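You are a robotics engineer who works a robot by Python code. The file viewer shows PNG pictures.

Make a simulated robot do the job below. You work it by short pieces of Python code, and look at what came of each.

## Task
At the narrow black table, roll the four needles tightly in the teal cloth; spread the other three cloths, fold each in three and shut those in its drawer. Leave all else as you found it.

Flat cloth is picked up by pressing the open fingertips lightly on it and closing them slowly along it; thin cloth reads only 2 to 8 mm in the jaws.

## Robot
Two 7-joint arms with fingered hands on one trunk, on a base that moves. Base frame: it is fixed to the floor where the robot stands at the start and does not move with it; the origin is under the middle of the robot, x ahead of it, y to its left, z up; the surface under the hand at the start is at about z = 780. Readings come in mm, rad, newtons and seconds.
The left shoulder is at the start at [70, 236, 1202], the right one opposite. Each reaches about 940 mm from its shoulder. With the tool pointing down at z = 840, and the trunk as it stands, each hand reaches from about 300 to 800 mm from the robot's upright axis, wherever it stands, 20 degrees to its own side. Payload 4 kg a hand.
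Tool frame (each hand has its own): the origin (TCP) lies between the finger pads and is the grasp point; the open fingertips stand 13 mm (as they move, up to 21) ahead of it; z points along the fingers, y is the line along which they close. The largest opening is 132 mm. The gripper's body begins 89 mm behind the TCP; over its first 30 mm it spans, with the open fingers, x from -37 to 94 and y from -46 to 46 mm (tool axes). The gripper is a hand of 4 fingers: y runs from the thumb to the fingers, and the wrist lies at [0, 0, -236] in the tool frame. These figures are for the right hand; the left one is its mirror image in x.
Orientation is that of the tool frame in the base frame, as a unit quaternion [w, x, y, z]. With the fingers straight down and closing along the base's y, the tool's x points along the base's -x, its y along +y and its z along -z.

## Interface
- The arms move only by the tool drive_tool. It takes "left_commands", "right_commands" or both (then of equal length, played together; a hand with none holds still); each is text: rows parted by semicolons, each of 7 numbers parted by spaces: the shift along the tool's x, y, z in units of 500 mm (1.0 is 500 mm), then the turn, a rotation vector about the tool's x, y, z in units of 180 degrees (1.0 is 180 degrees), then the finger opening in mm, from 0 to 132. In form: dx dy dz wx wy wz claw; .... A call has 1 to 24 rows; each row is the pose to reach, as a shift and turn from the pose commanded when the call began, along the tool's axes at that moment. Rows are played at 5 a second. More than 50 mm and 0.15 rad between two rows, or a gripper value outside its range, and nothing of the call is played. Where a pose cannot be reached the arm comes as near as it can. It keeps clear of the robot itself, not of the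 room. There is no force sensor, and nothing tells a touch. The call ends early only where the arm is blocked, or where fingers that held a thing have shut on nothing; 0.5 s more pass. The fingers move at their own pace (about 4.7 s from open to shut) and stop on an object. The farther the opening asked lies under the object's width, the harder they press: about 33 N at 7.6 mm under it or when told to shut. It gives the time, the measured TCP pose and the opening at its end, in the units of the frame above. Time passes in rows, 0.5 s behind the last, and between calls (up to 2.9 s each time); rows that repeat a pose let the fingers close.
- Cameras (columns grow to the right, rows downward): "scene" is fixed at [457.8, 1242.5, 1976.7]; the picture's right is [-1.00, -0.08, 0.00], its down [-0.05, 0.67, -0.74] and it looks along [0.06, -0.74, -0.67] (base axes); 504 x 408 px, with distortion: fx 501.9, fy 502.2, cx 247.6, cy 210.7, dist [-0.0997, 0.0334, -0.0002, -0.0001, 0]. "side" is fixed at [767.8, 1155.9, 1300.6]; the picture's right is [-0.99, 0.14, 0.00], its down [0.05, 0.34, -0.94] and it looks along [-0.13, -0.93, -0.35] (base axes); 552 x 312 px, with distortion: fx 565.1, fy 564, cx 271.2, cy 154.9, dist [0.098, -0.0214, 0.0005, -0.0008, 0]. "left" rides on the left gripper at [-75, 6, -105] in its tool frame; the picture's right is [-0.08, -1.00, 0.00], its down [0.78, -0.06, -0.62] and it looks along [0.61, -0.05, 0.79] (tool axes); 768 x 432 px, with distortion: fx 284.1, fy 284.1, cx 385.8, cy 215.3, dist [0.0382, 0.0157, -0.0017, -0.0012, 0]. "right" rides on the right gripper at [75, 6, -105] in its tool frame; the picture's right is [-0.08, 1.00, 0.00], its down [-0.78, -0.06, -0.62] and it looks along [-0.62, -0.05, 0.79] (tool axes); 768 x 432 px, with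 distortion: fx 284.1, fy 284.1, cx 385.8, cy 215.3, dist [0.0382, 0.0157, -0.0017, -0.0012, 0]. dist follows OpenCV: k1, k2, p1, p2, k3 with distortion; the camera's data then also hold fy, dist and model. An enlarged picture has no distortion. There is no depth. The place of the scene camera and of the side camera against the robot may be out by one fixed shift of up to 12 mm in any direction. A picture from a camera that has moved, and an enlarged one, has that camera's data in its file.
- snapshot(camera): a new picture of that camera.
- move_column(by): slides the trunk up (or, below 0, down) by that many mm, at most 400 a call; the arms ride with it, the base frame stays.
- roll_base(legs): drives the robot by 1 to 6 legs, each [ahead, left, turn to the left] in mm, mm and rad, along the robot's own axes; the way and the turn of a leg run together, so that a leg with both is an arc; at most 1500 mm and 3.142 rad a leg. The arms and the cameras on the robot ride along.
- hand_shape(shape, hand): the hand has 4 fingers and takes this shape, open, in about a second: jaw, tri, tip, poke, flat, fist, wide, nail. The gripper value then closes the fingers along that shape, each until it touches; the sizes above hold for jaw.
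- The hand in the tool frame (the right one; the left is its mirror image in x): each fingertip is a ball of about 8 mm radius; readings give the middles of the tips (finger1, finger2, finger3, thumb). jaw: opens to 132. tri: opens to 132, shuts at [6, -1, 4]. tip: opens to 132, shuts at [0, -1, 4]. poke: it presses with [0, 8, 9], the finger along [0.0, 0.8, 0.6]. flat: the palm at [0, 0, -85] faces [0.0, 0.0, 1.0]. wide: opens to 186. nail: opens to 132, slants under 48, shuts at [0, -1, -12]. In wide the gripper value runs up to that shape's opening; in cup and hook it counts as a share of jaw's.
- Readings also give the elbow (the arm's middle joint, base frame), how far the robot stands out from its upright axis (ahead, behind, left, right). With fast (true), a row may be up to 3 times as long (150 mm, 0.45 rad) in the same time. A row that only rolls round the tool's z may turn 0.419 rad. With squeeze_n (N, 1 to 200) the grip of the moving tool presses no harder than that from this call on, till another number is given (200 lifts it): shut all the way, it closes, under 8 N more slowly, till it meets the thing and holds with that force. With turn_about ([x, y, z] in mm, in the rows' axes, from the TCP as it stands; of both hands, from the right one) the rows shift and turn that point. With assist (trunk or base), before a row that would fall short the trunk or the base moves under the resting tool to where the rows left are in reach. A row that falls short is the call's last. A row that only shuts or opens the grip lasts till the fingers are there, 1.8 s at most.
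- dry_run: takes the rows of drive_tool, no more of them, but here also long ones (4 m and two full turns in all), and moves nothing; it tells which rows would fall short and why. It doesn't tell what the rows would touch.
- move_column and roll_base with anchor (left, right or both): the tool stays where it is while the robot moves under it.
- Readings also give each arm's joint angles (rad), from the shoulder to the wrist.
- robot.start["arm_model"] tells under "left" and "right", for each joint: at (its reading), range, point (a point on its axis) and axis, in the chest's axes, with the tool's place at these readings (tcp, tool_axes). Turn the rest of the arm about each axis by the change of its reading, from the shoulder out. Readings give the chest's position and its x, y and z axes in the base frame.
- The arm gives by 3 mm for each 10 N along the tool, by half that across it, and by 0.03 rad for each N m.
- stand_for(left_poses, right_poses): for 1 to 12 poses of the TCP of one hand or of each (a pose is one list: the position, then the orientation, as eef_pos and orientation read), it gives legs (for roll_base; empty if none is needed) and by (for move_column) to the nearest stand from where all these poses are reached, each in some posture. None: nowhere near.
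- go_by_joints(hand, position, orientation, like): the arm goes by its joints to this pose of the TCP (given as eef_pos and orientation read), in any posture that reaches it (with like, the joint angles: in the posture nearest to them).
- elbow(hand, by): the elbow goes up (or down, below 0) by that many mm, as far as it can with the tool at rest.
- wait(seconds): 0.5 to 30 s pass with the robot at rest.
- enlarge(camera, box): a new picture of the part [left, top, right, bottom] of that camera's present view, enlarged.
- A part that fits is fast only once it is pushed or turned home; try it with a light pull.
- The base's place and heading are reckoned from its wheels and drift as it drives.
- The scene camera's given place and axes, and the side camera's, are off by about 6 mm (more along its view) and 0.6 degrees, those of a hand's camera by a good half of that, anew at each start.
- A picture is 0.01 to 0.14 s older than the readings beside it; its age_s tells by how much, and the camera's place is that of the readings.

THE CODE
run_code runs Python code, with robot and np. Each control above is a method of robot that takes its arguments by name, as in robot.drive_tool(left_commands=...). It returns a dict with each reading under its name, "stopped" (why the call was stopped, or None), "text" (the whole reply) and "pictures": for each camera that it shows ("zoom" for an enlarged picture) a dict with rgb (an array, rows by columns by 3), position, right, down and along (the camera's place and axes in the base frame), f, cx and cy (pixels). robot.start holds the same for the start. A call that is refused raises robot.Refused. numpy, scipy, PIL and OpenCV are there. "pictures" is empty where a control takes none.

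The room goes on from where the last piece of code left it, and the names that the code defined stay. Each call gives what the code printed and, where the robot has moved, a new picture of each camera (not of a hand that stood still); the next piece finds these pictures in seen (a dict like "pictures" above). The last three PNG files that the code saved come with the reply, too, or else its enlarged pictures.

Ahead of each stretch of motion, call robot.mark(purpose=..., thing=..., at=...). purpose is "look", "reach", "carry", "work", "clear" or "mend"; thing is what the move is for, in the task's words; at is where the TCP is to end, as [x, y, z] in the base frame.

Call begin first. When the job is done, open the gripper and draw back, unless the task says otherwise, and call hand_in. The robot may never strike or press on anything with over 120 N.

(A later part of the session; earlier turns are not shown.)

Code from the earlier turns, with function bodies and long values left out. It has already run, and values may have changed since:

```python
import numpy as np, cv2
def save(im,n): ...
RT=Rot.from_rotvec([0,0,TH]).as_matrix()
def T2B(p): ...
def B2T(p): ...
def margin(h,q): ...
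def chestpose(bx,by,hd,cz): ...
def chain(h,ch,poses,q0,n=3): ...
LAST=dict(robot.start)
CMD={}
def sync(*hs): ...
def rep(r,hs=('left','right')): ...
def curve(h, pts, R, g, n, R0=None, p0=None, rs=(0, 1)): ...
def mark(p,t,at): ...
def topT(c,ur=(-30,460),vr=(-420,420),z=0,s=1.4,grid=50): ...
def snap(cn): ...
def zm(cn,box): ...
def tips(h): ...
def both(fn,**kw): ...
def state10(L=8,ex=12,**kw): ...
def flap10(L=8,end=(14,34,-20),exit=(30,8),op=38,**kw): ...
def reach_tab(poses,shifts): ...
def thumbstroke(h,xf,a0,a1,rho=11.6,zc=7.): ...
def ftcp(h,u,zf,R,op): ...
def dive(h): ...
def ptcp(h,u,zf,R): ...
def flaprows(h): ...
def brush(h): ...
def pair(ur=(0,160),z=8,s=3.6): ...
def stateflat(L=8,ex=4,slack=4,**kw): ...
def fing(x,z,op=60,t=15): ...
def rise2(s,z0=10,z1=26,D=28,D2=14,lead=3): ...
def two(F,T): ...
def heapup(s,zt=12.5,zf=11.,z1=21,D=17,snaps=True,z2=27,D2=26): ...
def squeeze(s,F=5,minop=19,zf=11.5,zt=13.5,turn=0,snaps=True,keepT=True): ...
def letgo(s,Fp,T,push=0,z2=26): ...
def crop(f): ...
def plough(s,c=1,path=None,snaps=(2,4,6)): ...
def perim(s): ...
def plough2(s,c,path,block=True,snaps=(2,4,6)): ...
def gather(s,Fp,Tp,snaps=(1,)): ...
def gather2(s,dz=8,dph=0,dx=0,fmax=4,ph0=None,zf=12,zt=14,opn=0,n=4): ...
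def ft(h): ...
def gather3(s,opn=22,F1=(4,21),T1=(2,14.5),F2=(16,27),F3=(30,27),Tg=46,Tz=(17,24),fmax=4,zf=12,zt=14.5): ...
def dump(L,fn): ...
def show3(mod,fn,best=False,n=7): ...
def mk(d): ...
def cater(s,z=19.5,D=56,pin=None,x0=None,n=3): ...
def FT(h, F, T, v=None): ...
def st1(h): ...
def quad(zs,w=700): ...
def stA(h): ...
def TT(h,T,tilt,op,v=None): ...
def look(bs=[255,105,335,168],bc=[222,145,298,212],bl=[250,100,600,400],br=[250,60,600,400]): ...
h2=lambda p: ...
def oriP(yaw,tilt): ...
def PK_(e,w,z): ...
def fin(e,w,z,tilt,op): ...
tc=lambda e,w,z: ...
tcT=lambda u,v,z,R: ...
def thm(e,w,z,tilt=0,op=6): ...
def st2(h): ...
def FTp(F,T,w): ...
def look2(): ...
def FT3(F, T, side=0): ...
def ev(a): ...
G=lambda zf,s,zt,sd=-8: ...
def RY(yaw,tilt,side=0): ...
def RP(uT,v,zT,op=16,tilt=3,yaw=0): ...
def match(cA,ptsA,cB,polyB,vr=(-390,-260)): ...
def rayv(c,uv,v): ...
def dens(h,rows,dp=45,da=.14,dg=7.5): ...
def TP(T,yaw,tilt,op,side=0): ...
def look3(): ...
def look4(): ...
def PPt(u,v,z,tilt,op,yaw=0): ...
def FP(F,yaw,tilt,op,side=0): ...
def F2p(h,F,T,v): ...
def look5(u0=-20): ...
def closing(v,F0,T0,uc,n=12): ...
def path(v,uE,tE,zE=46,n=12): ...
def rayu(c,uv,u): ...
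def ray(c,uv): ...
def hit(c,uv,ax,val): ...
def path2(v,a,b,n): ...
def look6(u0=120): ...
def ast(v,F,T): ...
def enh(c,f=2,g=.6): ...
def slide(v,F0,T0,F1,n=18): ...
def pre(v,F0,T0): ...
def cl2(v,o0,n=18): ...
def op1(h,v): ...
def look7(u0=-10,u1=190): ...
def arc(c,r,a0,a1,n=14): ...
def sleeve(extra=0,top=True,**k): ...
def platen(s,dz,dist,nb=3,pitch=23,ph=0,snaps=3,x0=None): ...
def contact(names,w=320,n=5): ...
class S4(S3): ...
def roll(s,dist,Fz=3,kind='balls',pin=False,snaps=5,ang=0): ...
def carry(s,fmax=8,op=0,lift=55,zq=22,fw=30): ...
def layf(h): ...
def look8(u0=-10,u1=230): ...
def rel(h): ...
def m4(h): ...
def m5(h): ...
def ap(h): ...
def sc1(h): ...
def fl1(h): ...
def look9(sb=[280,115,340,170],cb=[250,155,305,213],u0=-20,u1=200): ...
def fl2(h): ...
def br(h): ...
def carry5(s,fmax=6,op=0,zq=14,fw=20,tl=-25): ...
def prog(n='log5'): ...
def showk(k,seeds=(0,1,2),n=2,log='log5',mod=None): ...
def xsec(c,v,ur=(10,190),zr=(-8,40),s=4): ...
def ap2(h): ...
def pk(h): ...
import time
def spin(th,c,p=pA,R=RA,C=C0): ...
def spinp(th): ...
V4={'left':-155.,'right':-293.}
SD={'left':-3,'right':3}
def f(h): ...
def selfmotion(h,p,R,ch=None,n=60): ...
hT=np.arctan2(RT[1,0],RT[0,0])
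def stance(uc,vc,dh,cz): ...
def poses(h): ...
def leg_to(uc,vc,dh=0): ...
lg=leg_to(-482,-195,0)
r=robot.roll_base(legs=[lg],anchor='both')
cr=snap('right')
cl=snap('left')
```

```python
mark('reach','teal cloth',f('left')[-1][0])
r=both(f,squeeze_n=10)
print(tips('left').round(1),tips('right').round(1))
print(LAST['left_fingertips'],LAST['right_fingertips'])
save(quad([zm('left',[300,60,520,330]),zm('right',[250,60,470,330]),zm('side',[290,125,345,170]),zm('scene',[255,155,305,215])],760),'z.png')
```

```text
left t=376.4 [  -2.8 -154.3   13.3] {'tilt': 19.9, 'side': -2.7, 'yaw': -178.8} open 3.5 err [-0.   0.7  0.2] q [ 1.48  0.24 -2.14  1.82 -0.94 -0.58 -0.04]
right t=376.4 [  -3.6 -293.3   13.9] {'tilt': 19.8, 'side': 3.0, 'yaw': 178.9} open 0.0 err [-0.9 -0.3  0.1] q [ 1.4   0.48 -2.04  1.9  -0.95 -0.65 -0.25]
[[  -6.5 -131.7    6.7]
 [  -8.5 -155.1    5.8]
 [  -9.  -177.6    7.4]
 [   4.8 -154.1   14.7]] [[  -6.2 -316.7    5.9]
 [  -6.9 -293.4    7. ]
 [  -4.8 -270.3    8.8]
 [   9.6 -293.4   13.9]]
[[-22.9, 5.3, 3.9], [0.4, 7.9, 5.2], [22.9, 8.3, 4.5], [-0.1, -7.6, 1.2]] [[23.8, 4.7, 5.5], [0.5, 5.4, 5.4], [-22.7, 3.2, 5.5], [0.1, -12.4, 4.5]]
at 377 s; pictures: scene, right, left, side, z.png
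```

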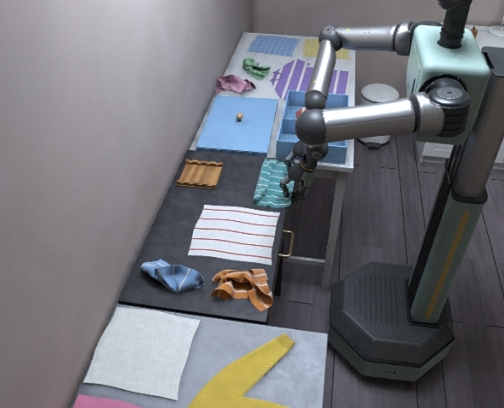

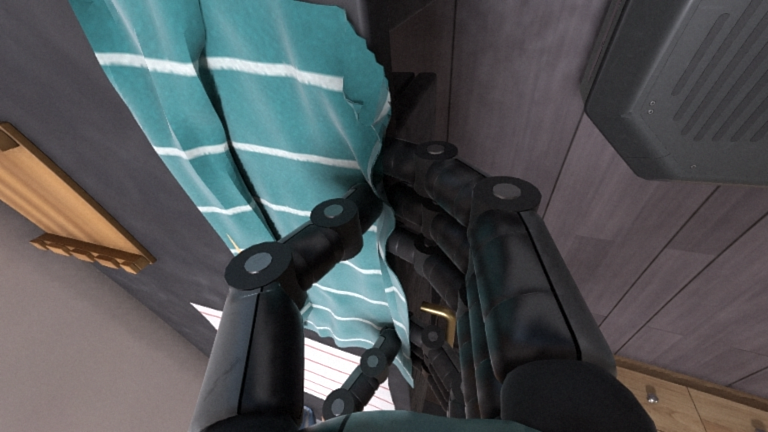

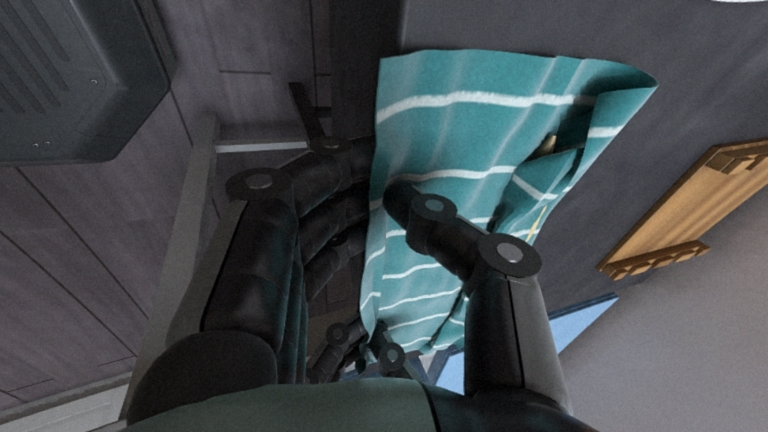

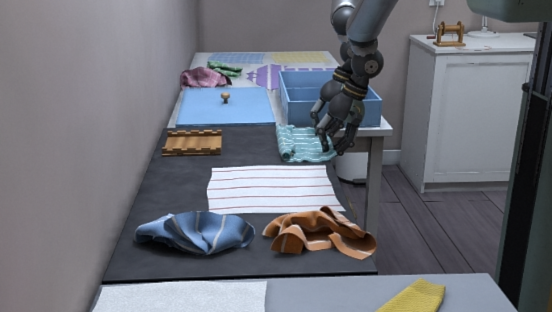

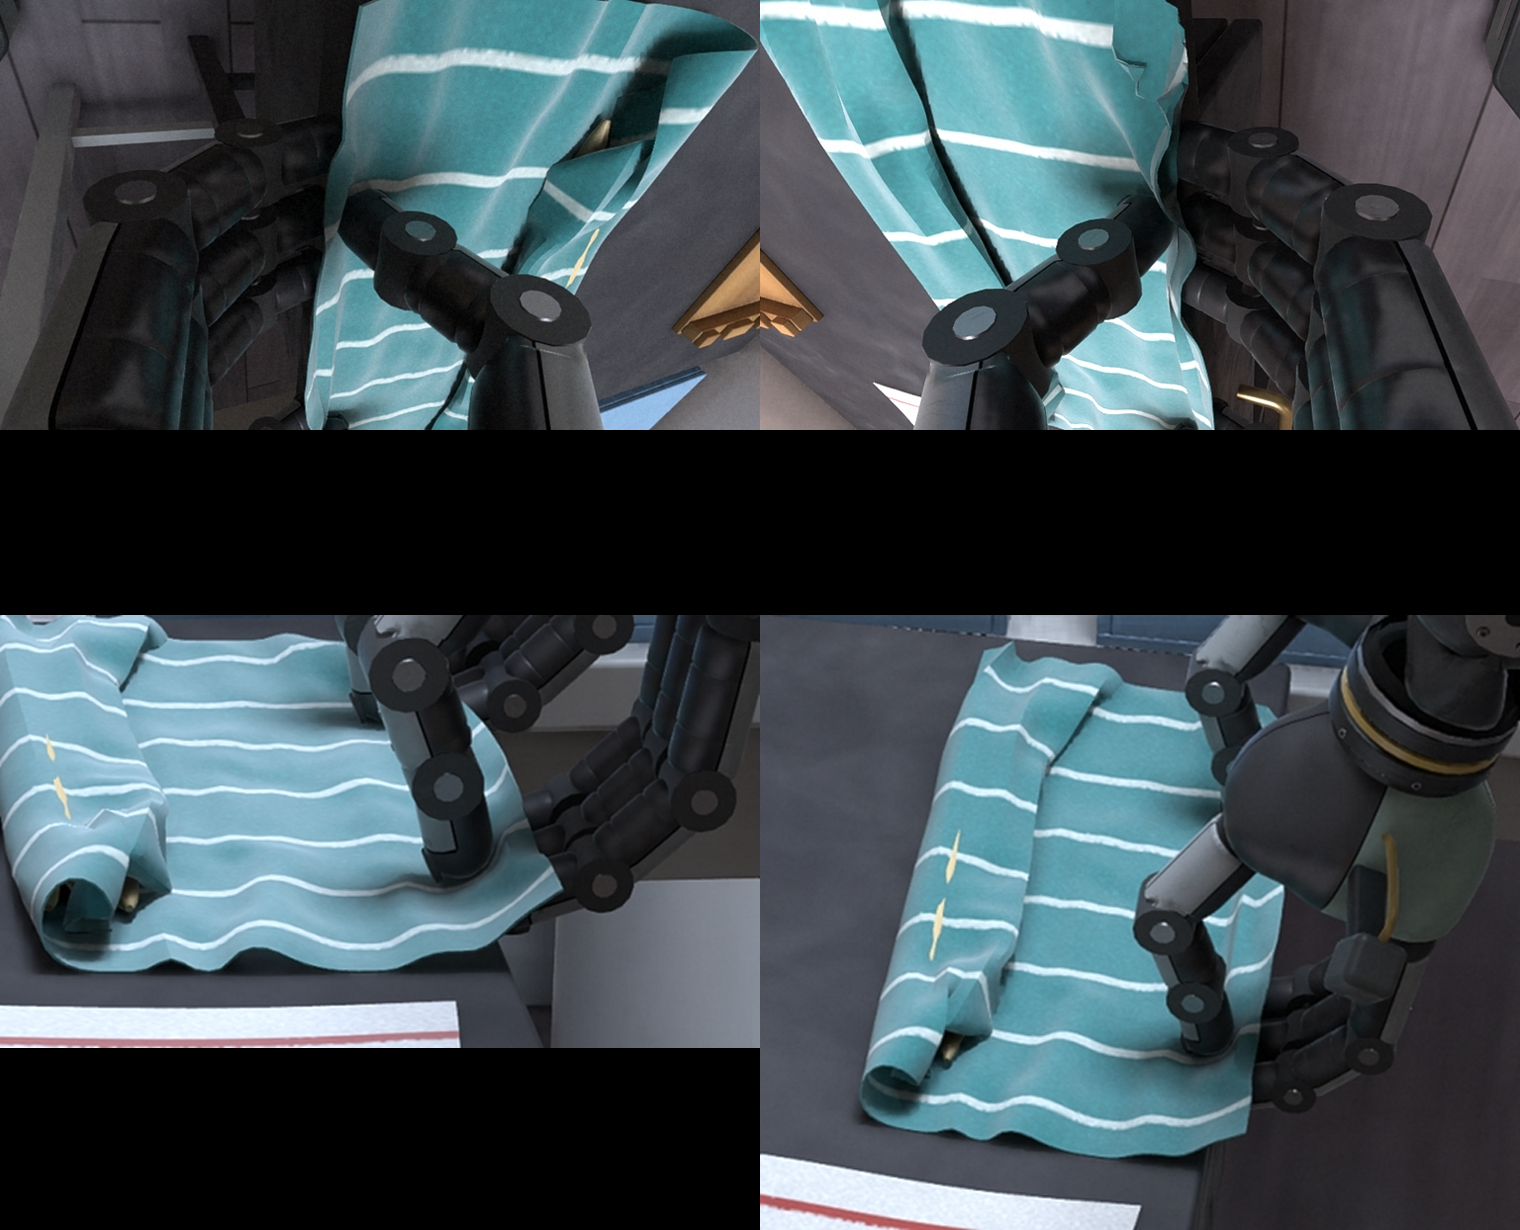

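```python
def f(h):
    v=V4[h]
    return curve(h,[[6,v,42],[32,v,72],[72,v,90],[108,v,88],[140,v,68],[160,v,42]],RY(0,10),0,18)
both(f,dry=True)
mark('work','teal cloth',f('left')[-1][0])
r=both(f)
print(tips('left').round(1),tips('right').round(1))
save(quad([zm('left',[150,0,520,385]),zm('right',[250,0,620,380]),zm('side',[250,115,330,170]),zm('scene',[228,150,295,215])],760),'z.png')
```

```text
{'left': array([15.789,  0.01 ]), 'right': array([15.747,  0.01 ])} 18
every row is in reach
left fingertips at the last pose, as now bent (base frame): [[588.0, -162.0, 833.0], [581.0, -184.0, 830.0], [583.0, -208.0, 834.0], [597.0, -186.0, 837.0]]
right fingertips at the last pose, as now bent (base frame): [[575.0, -346.0, 835.0], [574.0, -322.0, 833.0], [579.0, -300.0, 836.0], [590.0, -324.0, 838.0]]
left t=381.2 [ 161.  -154.9   41.7] {'tilt': 10.1, 'side': 0.1, 'yaw': -180.0} open 1.9 err [ 1.   0.1 -0.3] q [ 1.51  0.06 -2.09  1.08 -0.99  0.02 -0.48]
right t=381.2 [ 160.5 -292.7   41.5] {'tilt': 10.1, 'side': 0.1, 'yaw': 179.8} open 0.0 err [ 0.5  0.3 -0.5] q [ 1.46  0.24 -1.94  1.15 -1.06 -0.09 -0.62]
[[ 159.1 -131.    37.7]
 [ 153.4 -154.4   34.5]
 [ 157.5 -178.5   38.2]
 [ 167.7 -155.    40.8]] [[ 162.3 -315.6   39.5]
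 [ 153.6 -292.6   33.3]
 [ 160.9 -269.7   38.8]
 [ 170.  -293.3   40.2]]
at 382 s; pictures: scene, right, left, side, z.png
```

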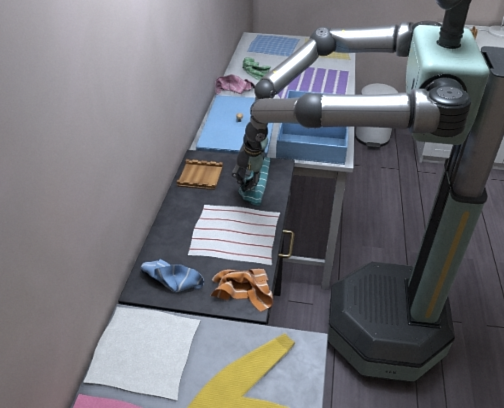

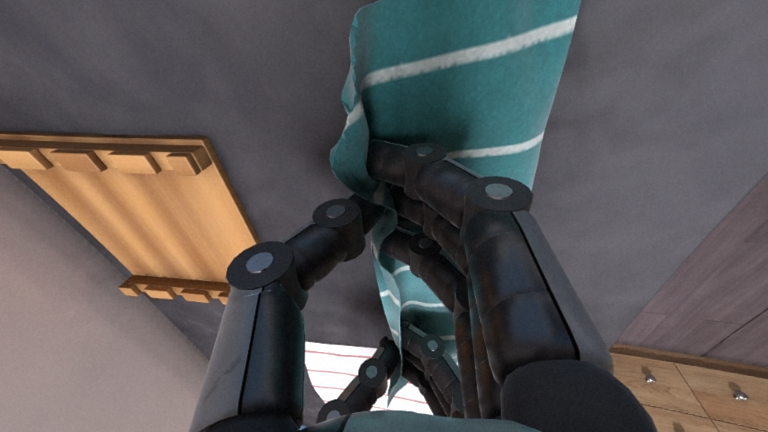

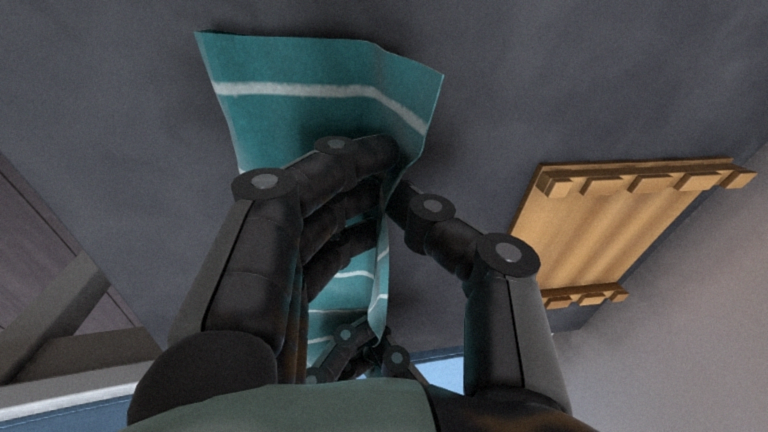

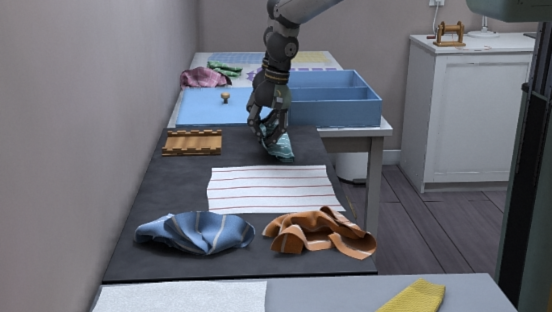

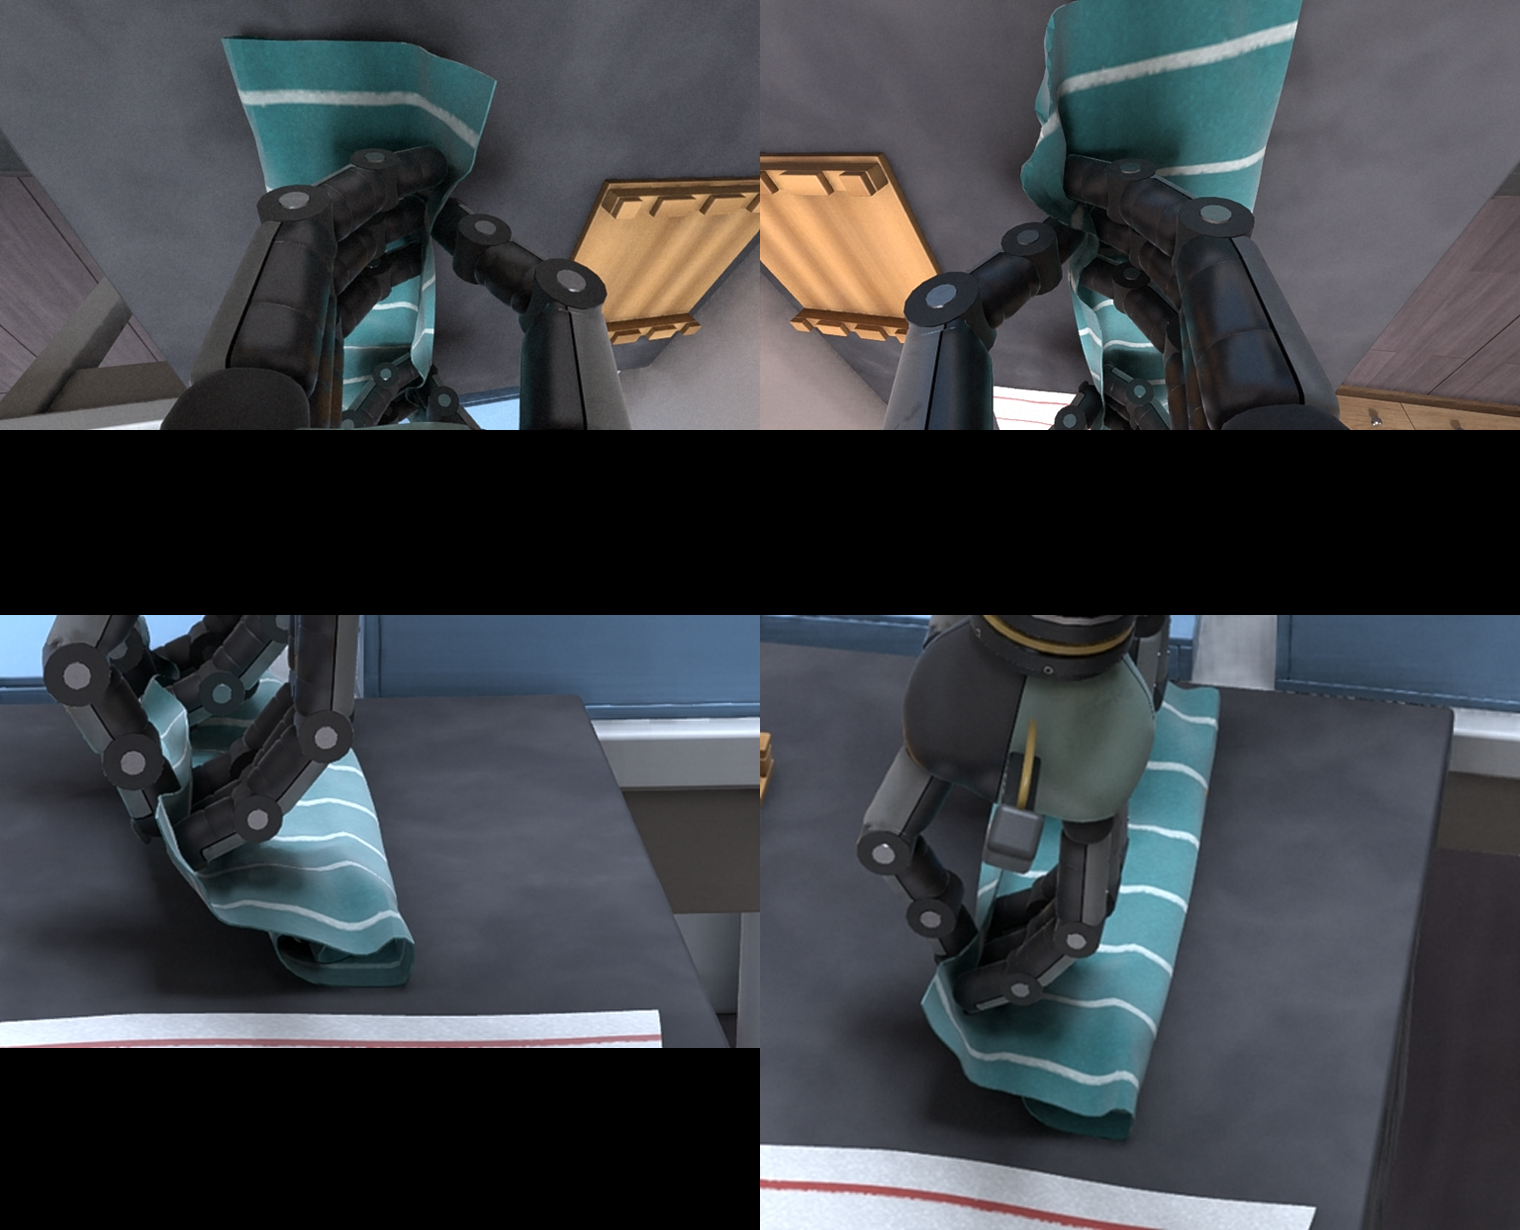

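```python
def sec_all(u0=60,u1=210,vl=-82,box=[250,125,320,170]):
    zs=zm('side',box);cl=snap('left');cr=snap('right')
    a=np.vstack([xsec(zs,vl,(u0,u1),(-8,50),5),xsec(cl,-100,(u0,u1),(-8,50),5),xsec(cr,-338,(u0,u1),(-8,50),5)])
    b=np.vstack([xsec(zs,-137,(u0,u1),(-8,50),5),xsec(cl,-137,(u0,u1),(-8,50),5),xsec(cr,-300,(u0,u1),(-8,50),5)])
    save(np.hstack([a,b]),'x.png')
    save(np.hstack([topT(cl,(u0,u1),(-320,-60),12,2.9,10),topT(cr,(u0,u1),(-390,-130),12,2.9,10)]),'pair.png')
sec_all()
```

```text
at 385 s; pictures: x.png, pair.png
```

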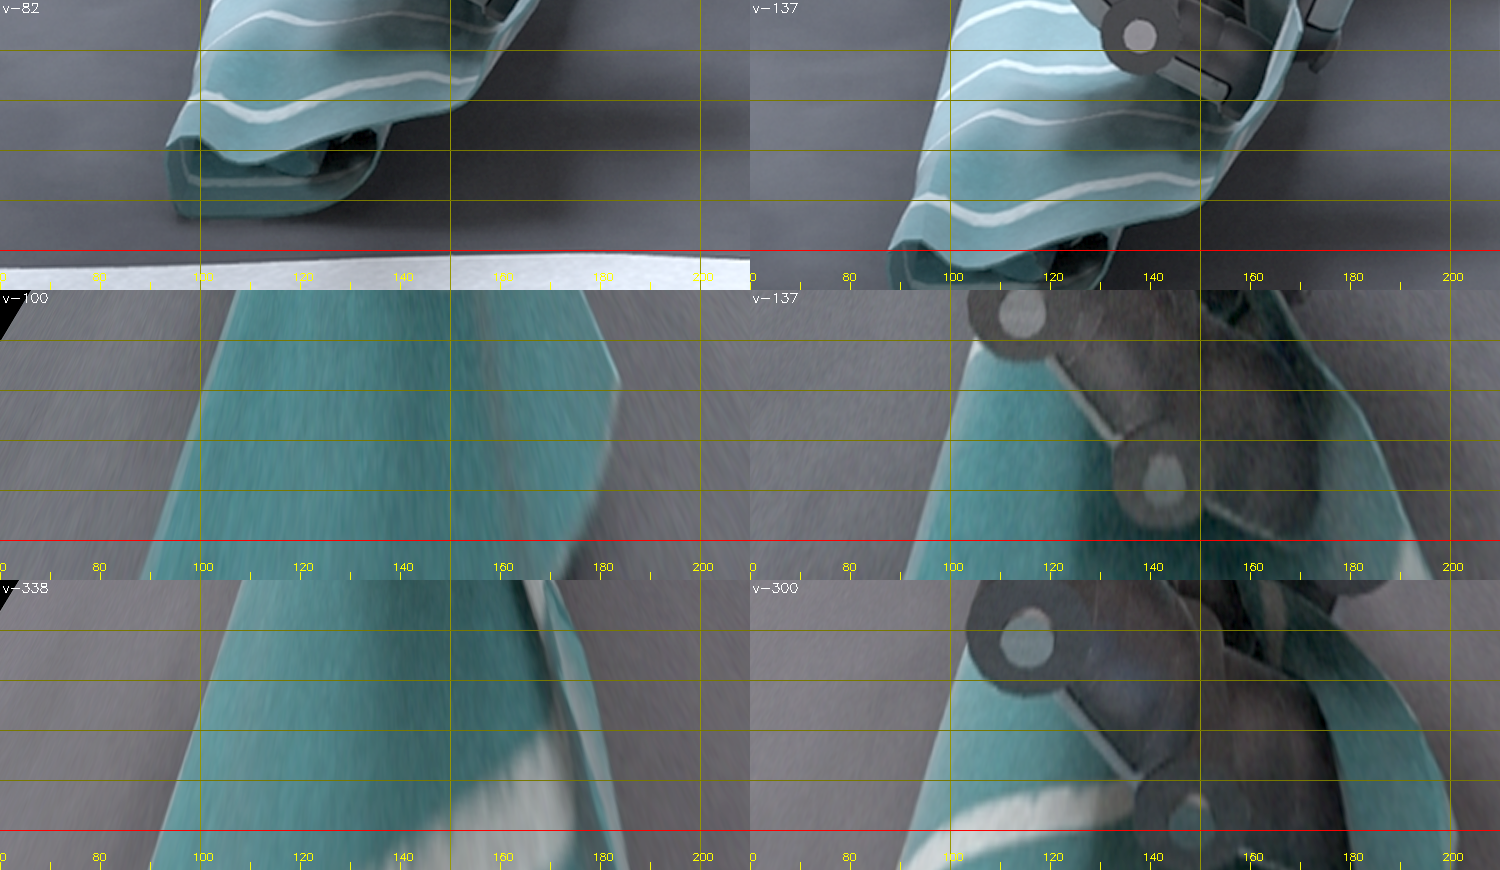

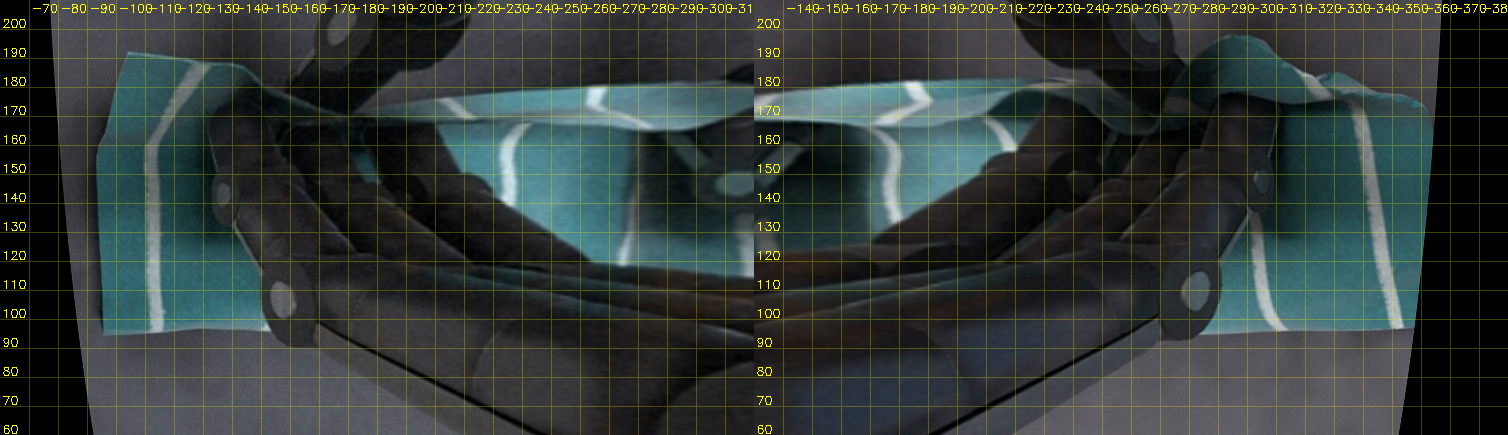

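```python
import os
print(os.getcwd(), os.cpu_count()); print(sorted(os.listdir('.')))
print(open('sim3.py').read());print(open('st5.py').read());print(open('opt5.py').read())
```

```text
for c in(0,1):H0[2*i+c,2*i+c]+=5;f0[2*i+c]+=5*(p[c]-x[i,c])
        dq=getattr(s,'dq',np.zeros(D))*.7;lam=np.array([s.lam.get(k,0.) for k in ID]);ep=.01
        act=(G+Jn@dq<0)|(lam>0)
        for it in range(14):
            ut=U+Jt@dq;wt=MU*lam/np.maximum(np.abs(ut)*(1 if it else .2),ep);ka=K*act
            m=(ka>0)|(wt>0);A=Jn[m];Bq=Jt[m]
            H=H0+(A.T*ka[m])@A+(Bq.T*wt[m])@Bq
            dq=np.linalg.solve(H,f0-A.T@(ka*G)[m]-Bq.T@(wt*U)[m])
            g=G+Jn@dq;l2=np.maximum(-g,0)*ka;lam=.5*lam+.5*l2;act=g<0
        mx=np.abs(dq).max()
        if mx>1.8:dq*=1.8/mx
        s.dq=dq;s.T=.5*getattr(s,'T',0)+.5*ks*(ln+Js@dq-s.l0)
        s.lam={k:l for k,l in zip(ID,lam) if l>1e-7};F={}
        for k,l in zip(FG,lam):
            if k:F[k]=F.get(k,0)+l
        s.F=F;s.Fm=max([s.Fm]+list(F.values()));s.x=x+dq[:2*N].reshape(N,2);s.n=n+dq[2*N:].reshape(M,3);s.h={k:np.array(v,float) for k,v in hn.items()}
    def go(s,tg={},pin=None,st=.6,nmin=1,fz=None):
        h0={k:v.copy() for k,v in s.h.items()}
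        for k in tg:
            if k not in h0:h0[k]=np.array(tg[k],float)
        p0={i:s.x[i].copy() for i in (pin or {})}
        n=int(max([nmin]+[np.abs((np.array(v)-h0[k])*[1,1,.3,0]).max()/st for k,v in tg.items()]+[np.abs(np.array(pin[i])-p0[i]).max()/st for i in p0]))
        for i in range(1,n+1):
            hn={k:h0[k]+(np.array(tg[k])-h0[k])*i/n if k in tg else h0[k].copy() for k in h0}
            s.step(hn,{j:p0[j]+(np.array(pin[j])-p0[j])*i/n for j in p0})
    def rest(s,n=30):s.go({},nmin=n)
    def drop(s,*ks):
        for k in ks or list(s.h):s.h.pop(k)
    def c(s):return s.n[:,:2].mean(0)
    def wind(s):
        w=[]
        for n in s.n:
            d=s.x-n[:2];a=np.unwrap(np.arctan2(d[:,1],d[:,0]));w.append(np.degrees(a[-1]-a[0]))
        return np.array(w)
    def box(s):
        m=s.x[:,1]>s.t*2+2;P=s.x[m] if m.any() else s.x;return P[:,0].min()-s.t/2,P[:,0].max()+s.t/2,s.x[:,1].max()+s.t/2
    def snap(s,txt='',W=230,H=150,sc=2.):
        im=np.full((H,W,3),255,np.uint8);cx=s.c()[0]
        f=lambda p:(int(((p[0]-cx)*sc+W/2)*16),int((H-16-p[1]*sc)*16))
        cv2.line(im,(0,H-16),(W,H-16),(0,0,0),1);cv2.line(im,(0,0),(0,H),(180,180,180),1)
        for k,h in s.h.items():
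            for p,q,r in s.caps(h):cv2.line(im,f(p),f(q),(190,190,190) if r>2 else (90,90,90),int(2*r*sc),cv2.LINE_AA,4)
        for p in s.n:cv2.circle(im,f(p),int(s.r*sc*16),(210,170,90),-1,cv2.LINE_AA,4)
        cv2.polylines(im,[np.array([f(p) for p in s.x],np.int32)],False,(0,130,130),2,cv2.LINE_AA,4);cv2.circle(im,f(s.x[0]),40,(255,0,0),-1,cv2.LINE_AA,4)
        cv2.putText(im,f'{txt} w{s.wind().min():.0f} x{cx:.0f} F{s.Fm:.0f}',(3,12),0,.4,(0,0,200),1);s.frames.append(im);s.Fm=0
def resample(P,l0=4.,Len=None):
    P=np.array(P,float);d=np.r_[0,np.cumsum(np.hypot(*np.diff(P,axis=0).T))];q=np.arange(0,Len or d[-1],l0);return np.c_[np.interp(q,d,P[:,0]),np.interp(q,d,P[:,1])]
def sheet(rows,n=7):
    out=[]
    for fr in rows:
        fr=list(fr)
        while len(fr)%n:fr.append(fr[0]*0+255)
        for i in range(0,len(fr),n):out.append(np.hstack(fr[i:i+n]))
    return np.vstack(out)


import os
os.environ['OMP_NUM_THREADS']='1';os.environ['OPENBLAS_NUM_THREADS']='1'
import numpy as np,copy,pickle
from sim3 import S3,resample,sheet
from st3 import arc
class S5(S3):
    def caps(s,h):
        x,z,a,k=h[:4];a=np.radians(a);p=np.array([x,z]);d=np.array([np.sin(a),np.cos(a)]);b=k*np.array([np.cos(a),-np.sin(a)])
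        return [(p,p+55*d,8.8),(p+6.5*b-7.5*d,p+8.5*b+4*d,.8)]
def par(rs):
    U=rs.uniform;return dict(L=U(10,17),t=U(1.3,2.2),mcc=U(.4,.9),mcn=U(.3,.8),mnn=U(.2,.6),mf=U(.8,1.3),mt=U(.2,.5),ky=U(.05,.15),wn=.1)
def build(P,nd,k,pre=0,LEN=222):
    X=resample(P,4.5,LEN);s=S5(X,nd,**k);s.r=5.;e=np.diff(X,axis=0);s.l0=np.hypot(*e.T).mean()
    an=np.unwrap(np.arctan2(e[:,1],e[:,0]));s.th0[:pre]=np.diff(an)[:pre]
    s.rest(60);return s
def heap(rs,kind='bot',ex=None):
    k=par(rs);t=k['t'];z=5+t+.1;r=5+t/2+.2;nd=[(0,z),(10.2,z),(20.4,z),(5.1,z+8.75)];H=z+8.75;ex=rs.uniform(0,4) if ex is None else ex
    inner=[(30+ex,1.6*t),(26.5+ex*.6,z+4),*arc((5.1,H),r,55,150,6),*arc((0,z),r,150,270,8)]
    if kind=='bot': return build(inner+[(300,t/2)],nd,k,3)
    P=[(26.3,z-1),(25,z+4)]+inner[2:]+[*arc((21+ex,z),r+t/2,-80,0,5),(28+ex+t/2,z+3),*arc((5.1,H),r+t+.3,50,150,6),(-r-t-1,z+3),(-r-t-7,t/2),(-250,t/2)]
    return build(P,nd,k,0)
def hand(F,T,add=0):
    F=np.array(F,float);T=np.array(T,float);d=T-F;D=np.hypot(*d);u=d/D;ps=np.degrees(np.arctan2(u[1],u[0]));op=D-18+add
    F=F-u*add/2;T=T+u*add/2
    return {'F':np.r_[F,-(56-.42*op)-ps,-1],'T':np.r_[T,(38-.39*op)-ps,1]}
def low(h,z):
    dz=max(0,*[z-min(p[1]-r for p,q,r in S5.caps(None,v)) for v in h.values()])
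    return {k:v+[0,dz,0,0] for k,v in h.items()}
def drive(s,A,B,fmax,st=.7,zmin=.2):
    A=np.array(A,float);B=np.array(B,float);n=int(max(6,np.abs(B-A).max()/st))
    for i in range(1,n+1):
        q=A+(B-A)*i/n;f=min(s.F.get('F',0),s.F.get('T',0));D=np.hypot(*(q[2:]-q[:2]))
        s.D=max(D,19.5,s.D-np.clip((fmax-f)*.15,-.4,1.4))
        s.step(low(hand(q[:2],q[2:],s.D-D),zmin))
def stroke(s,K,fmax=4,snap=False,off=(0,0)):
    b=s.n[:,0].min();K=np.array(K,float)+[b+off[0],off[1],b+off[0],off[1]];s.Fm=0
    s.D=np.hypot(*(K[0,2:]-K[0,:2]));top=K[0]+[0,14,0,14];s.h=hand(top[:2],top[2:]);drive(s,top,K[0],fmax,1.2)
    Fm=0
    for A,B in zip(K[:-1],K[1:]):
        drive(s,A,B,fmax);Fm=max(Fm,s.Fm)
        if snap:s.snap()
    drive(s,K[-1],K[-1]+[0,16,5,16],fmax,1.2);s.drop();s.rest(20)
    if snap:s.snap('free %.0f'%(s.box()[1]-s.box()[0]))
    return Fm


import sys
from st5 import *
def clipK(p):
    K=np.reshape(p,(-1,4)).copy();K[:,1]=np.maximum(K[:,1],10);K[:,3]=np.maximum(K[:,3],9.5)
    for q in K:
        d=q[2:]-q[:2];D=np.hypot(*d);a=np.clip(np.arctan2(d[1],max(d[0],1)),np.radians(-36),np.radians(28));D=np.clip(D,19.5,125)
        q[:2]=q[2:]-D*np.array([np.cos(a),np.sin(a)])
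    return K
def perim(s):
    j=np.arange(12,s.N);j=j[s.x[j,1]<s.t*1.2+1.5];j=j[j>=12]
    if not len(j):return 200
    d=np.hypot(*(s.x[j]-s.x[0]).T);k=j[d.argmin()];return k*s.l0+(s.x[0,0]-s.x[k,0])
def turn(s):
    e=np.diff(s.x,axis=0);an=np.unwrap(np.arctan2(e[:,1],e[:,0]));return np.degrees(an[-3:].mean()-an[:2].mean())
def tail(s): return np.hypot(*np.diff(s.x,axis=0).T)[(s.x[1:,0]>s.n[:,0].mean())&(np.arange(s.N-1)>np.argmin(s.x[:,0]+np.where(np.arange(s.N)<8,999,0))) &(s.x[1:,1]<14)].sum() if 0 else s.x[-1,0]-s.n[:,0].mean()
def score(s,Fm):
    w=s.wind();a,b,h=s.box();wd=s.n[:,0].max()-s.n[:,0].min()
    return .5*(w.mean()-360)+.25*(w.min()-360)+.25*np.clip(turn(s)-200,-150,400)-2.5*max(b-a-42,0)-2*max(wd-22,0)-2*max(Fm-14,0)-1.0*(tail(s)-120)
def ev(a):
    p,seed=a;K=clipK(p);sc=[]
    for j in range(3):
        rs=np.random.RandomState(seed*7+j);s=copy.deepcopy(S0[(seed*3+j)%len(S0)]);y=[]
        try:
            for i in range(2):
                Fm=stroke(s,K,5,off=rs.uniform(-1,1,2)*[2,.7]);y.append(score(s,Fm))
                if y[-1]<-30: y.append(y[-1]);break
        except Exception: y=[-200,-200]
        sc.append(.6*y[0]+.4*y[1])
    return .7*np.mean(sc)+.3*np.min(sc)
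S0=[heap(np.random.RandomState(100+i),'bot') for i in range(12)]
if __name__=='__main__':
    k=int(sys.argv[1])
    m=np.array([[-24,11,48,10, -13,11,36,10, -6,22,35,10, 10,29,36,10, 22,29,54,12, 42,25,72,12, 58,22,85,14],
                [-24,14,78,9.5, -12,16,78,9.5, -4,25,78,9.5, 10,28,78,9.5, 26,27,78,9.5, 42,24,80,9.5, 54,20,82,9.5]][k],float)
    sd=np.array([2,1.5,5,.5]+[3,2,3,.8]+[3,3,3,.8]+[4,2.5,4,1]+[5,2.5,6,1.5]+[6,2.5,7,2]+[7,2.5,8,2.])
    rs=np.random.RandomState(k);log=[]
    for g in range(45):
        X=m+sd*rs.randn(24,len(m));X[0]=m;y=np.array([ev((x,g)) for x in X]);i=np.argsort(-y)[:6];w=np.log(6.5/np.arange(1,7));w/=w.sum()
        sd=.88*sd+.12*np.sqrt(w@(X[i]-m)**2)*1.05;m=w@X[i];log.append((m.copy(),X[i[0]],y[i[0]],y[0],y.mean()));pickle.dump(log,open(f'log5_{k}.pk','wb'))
at 385 s; pictures: none, as the robot has not moved
```

```python
print(os.getcwd(), os.cpu_count()); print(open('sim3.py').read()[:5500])
```

```text
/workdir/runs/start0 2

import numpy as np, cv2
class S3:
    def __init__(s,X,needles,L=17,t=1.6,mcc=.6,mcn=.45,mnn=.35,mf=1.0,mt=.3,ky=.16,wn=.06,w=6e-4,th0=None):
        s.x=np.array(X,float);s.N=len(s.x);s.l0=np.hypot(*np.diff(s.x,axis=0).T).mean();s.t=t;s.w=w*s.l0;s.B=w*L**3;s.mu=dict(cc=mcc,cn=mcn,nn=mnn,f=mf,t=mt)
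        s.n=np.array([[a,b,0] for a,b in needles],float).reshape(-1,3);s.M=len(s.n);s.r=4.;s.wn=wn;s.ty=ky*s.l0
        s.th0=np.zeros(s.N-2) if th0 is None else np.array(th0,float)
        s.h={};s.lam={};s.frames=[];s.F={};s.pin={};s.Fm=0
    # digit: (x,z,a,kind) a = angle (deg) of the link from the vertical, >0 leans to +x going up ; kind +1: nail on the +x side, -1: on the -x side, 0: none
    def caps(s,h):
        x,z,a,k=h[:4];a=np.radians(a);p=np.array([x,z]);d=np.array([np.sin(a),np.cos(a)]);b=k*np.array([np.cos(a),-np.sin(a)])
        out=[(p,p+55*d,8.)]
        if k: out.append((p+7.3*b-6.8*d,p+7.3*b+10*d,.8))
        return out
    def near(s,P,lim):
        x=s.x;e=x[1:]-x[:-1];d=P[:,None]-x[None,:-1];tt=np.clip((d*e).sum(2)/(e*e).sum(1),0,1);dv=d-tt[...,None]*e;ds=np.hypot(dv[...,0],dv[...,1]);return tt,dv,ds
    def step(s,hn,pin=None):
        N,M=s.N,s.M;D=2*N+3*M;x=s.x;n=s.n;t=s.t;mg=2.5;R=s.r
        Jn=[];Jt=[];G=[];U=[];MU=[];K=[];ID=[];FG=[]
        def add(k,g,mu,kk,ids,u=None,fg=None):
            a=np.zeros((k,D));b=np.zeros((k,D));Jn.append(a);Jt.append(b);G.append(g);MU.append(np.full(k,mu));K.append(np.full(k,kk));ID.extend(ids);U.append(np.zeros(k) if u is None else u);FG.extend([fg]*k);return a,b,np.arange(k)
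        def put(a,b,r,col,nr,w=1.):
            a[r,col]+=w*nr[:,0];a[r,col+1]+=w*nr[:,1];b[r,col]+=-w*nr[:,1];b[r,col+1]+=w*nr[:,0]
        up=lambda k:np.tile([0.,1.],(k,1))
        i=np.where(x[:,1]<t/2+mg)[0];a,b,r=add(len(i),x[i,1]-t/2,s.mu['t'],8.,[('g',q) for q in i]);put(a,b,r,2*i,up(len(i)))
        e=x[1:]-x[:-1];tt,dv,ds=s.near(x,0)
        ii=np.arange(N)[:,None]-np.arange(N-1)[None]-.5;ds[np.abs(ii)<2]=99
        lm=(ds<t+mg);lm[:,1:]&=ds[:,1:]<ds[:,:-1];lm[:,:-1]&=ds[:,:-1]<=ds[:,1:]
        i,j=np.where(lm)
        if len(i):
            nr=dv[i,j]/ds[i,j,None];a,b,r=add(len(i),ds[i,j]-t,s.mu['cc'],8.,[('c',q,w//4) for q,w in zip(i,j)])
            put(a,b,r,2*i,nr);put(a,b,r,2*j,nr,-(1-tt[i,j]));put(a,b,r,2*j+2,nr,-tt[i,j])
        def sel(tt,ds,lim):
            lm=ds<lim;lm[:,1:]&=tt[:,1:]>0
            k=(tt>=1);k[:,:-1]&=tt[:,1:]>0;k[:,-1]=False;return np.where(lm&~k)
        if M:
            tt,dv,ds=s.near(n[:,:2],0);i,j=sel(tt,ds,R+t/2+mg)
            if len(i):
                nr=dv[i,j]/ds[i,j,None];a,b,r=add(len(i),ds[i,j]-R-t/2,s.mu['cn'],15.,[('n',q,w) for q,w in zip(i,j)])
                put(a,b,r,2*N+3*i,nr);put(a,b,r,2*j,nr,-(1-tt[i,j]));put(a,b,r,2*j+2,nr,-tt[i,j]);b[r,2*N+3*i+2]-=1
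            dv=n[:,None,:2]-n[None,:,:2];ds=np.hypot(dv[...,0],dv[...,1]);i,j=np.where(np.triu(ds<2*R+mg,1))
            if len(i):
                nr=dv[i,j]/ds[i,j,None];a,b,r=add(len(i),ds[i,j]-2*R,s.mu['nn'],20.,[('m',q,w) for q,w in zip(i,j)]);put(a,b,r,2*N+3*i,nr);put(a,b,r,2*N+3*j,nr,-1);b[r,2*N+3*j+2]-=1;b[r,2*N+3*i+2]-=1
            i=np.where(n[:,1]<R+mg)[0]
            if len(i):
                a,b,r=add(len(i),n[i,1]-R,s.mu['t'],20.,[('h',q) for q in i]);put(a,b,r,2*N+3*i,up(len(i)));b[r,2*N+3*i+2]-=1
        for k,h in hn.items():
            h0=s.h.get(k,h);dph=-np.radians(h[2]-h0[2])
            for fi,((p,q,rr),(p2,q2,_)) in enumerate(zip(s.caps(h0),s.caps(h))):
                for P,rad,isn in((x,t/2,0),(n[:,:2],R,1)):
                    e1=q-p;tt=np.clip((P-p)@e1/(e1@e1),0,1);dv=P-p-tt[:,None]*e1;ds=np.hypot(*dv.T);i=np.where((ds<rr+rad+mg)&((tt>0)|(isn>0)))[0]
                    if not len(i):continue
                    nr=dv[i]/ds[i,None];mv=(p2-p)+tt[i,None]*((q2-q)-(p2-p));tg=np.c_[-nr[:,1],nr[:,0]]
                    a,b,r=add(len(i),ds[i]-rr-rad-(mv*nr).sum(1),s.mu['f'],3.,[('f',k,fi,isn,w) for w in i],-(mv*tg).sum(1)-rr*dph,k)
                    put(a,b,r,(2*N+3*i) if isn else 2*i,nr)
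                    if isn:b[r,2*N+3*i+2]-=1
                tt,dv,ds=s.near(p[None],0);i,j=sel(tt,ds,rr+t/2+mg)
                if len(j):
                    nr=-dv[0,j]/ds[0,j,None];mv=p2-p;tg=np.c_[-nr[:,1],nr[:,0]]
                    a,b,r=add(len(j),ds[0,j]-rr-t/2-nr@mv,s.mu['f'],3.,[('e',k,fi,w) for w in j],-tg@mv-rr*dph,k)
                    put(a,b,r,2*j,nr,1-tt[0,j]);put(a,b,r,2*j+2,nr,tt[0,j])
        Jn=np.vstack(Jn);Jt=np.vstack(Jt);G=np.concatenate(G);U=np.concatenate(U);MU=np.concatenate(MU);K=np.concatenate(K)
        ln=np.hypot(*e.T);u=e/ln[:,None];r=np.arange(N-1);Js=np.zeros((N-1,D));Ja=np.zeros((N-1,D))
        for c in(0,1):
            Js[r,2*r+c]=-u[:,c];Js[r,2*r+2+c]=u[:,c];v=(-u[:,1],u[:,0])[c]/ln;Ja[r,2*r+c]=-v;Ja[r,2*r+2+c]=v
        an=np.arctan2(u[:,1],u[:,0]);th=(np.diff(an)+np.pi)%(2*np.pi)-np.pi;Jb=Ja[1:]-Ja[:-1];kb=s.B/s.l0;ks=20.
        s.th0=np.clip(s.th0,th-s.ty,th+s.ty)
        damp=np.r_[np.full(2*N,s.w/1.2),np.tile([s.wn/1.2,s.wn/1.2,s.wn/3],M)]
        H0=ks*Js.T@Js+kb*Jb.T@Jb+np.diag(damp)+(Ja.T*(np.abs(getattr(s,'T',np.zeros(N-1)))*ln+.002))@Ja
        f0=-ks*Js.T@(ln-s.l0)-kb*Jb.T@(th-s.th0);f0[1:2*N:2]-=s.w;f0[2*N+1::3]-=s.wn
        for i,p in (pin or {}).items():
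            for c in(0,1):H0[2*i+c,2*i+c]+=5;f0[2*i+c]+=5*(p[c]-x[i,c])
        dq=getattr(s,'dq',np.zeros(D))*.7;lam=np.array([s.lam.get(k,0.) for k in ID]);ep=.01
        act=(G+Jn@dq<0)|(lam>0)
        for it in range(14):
at 385 s; pictures: none, as the robot has not moved
```

```python
src=open('sim3.py').read()
a="i=np.where(x[:,1]<t/2+mg)[0];a,b,r=add(len(i),x[i,1]-t/2,s.mu['t'],8.,[('g',q) for q in i]);put(a,b,r,2*i,up(len(i)))"
b="sd,sn=s.sdf(x);i=np.where(sd<t/2+mg)[0];a,b,r=add(len(i),sd[i]-t/2,s.mu['t'],8.,[('g',q) for q in i]);put(a,b,r,2*i,sn[i])"
assert a in src;src=src.replace(a,b)
a="i=np.where(n[:,1]<R+mg)[0]";assert a in src;src=src.replace(a,"sd,sn=s.sdf(n[:,:2]);i=np.where(sd<R+mg)[0]")
a="add(len(i),n[i,1]-R,s.mu['t'],20.,[('h',q) for q in i]);put(a,b,r,2*N+3*i,up(len(i)))";assert a in src
src=src.replace(a,"add(len(i),sd[i]-R,s.mu['t'],20.,[('h',q) for q in i]);put(a,b,r,2*N+3*i,sn[i])")
src=src.replace("    def near(s,P,lim):","""    rim=-1e4
    def sdf(s,P):
        r=5.;q=np.c_[s.rim+r-P[:,0],P[:,1]+r];m=np.maximum(q,0);l=np.hypot(*m.T)
        n=np.where(l[:,None]>1e-6,m/np.maximum(l,1e-6)[:,None],np.where((q[:,0]>q[:,1])[:,None],[1.,0],[0,1.]))
        return l+np.minimum(q.max(1),0)-r,n*[-1,1]
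    def near(s,P,lim):""")
src=src.replace("H-16-p[1]*sc","H-60-p[1]*sc").replace("W=230,H=150","W=215,H=215")
src=src.replace("cv2.line(im,(0,H-16),(W,H-16),(0,0,0),1)","xr=int(max(-5,(s.rim-cx)*sc+W/2));cv2.line(im,(xr,H-60),(W,H-60),(0,0,0),1);cv2.line(im,(xr,H-60),(xr,H),(0,0,0),1)")
open('sim6.py','w').write(src)
open('st6.py','w').write('''
import os
os.environ['OMP_NUM_THREADS']='1';os.environ['OPENBLAS_NUM_THREADS']='1'
import numpy as np,copy,pickle
from sim6 import S3,resample,sheet
from st3 import arc
from st5 import hand
class S6(S3):
    def caps(s,h):
        x,z,a,k=h[:4];a=np.radians(a);p=np.array([x,z]);d=np.array([np.sin(a),np.cos(a)]);b=k*np.array([np.cos(a),-np.sin(a)])
        return [(p,p+40*d,8.5)]
def par(rs):
    U=rs.uniform;return dict(L=U(12,18),t=U(1.5,2.6),mcc=U(.4,.9),mcn=U(.3,.8),mnn=U(.2,.6),mf=U(.8,1.3),mt=U(.2,.4),ky=U(.04,.1),wn=.1)
def wrapped(seed):
    rs=np.random.RandomState(seed);k=par(rs);t=k['t'];z=5+t+.1;r=5+t/2+.2;nd=[(0,z),(10.2,z),(20.4,z),(5.1,z+8.75)];H=z+8.75;ex=rs.uniform(4,10)
    P=[(30+ex,1.6*t),(26.5+ex*.3,z+4),*arc((5.1,H),r,55,150,6),*arc((0,z),r,150,270,8),(300,t/2)]
    X=resample(P,4.5,222);s=S6(X,nd,**k);s.r=5.;e=np.diff(X,axis=0);s.l0=np.hypot(*e.T).mean();s.rest(50)
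    j=s.N-1;R0=s.x[j,0]-22
    for a,rr in((25,.97),(55,.94),(85,.92),(115,.9),(145,.88),(165,.87),(170,.9)):
        s.go({},pin={j:[22+R0*rr*np.cos(np.radians(a)),4+R0*rr*np.sin(np.radians(a))]},st=1.2)
    x0=s.c()[0]
    for i in range(40):
        s.go({},pin={j:s.x[j]+[-.8,0]},nmin=2)
        if s.c()[0]<x0-3.5:break
    s.rest(70);s.th0[-6:-1]-=rs.uniform(.1,.25);s.rest(50)
    return s
''')
import importlib,subprocess,sys,pickle,copy
import st6;importlib.reload(st6)
t0=time.time();W0=[st6.wrapped(i) for i in range(6)];print(time.time()-t0)
for s in W0: s.frames=[];s.snap('%.0f'%(s.n[:,0].min()-s.x[:,0].min()))
save(st6.sheet([[s.frames[0] for s in W0]]),'m.png')
```

```text
6.376960754394531
at 385 s; pictures: m.png
```

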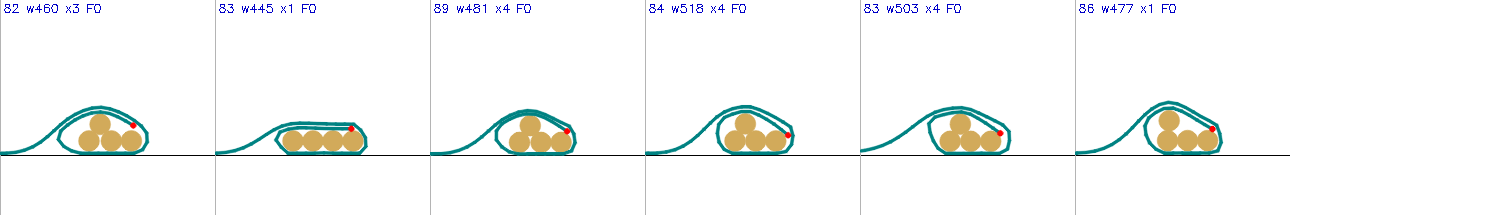

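```python
s6=open('st6.py').read().replace("ex=rs.uniform(4,10)","ex=rs.uniform(4,12)").replace("resample(P,4.5,222)","resample(P,4.5,205)")
s6+='''
def hp(c,a,D):
    u=np.array([np.cos(np.radians(a)),np.sin(np.radians(a))]);c=np.array(c,float);return hand(c-u*D/2,c+u*D/2)
def drv(s,A,B,fmax,st=.7,shut=False):
    # A,B = (cx,cz,tilt,D)
    A=np.array(A,float);B=np.array(B,float);n=int(max(6,np.abs((B-A)*[1,1,.5,.5]).max()/st))
    for i in range(1,n+1):
        q=A+(B-A)*i/n;f=min(s.F.get('F',0),s.F.get('T',0))
        s.D=max(q[3],18.5,s.D-np.clip((fmax-f)*.15,-.4,1.4))
        s.step(hp(q[:2],q[2],s.D))
def place(s,xo):
    s=copy.deepcopy(s);d=xo+70-s.n[:,0].min();s.x[:,0]+=d;s.n[:,0]+=d;s.rim=0.;s.frames=[]
    for i in range(70):
        s.rim+=1
        s.step({})
        if i>62:pass
    s.x[:,0]-=70;s.n[:,0]-=70;s.rim=0.;s.rest(25);return s
def run(s,K,fmax,snaps):
    s.D=K[0][3];s.h=hp(K[0][:2],K[0][2],K[0][3])
    for i,(A,B) in enumerate(zip(K[:-1],K[1:])):
        drv(s,A,B,fmax)
        if i in snaps:s.snap('D%.0f'%s.D)
    s.drop();s.rest(40);s.snap('%.0f'%(s.x[:,0].max()-s.x[:,0].min()))
def FTk(F,T):
    F=np.array(F,float);T=np.array(T,float);d=T-F;return [*(F+T)/2,np.degrees(np.arctan2(d[1],d[0])),np.hypot(*d)]
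'''
open('st6.py','w').write(s6);importlib.reload(st6)
W0=[st6.wrapped(i) for i in range(6)]
def trial(s0,xo=4,xT=14,fmax=5):
    s=st6.place(s0,xo);m=np.abs(s.x[:,0]-xT)<8;zt=s.x[m,1].max()+9
    FTk=st6.FTk
    K=[FTk((-50,5),(xT,zt+12)),FTk((-45,-3),(xT,zt-1)),FTk((-20,-6),(xT,zt-2)),FTk((-12,-5),(xT,zt-2))]
    c=[1,13];K+=[[*c,50,18],[*c,50,18],[6,30,45,18],[10,58,30,18],[50,58,15,18],[70,58,10,18],[55,38,10,18],[32,20,15,18],[30,20,15,50],[30,55,15,55]]
    st6.run(s,K,fmax,{1,2,4,5,6,9,10});return s
t0=time.time();out=[trial(s) for s in W0];print(time.time()-t0)
save(st6.sheet([s.frames for s in out],8),'m.png')
```

```text
Traceback (most recent call last):
  File "code264", line 28, in <module>
    open('st6.py','w').write(s6);importlib.reload(st6)
                                 ~~~~~~~~~~~~~~~~^^^^^
ImportError: module st6 not in sys.modules
at 385 s; pictures: none, as the robot has not moved
```

```python
import types
def loadm(fn):
    m=types.ModuleType(fn);exec(open(fn+'.py').read(),m.__dict__);return m
st6=loadm('st6')
W0=[st6.wrapped(i) for i in range(6)]
def trial(s0,xo=4,xT=14,fmax=5):
    s=st6.place(s0,xo);m=np.abs(s.x[:,0]-xT)<8;zt=s.x[m,1].max()+9
    FTk=st6.FTk
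    K=[FTk((-50,5),(xT,zt+12)),FTk((-45,-3),(xT,zt-1)),FTk((-20,-6),(xT,zt-2)),FTk((-12,-5),(xT,zt-2))]
    c=[1,13];K+=[[*c,50,18],[*c,50,18],[6,30,45,18],[10,58,30,18],[50,58,15,18],[70,58,10,18],[55,38,10,18],[32,20,15,18],[30,20,15,50],[30,55,15,55]]
    st6.run(s,K,fmax,{1,2,4,5,6,9,10});return s
t0=time.time();out=[trial(s) for s in W0];print(time.time()-t0)
save(st6.sheet([s.frames for s in out],8),'m.png')
```

```text
7.520736932754517
at 385 s; pictures: m.png
```

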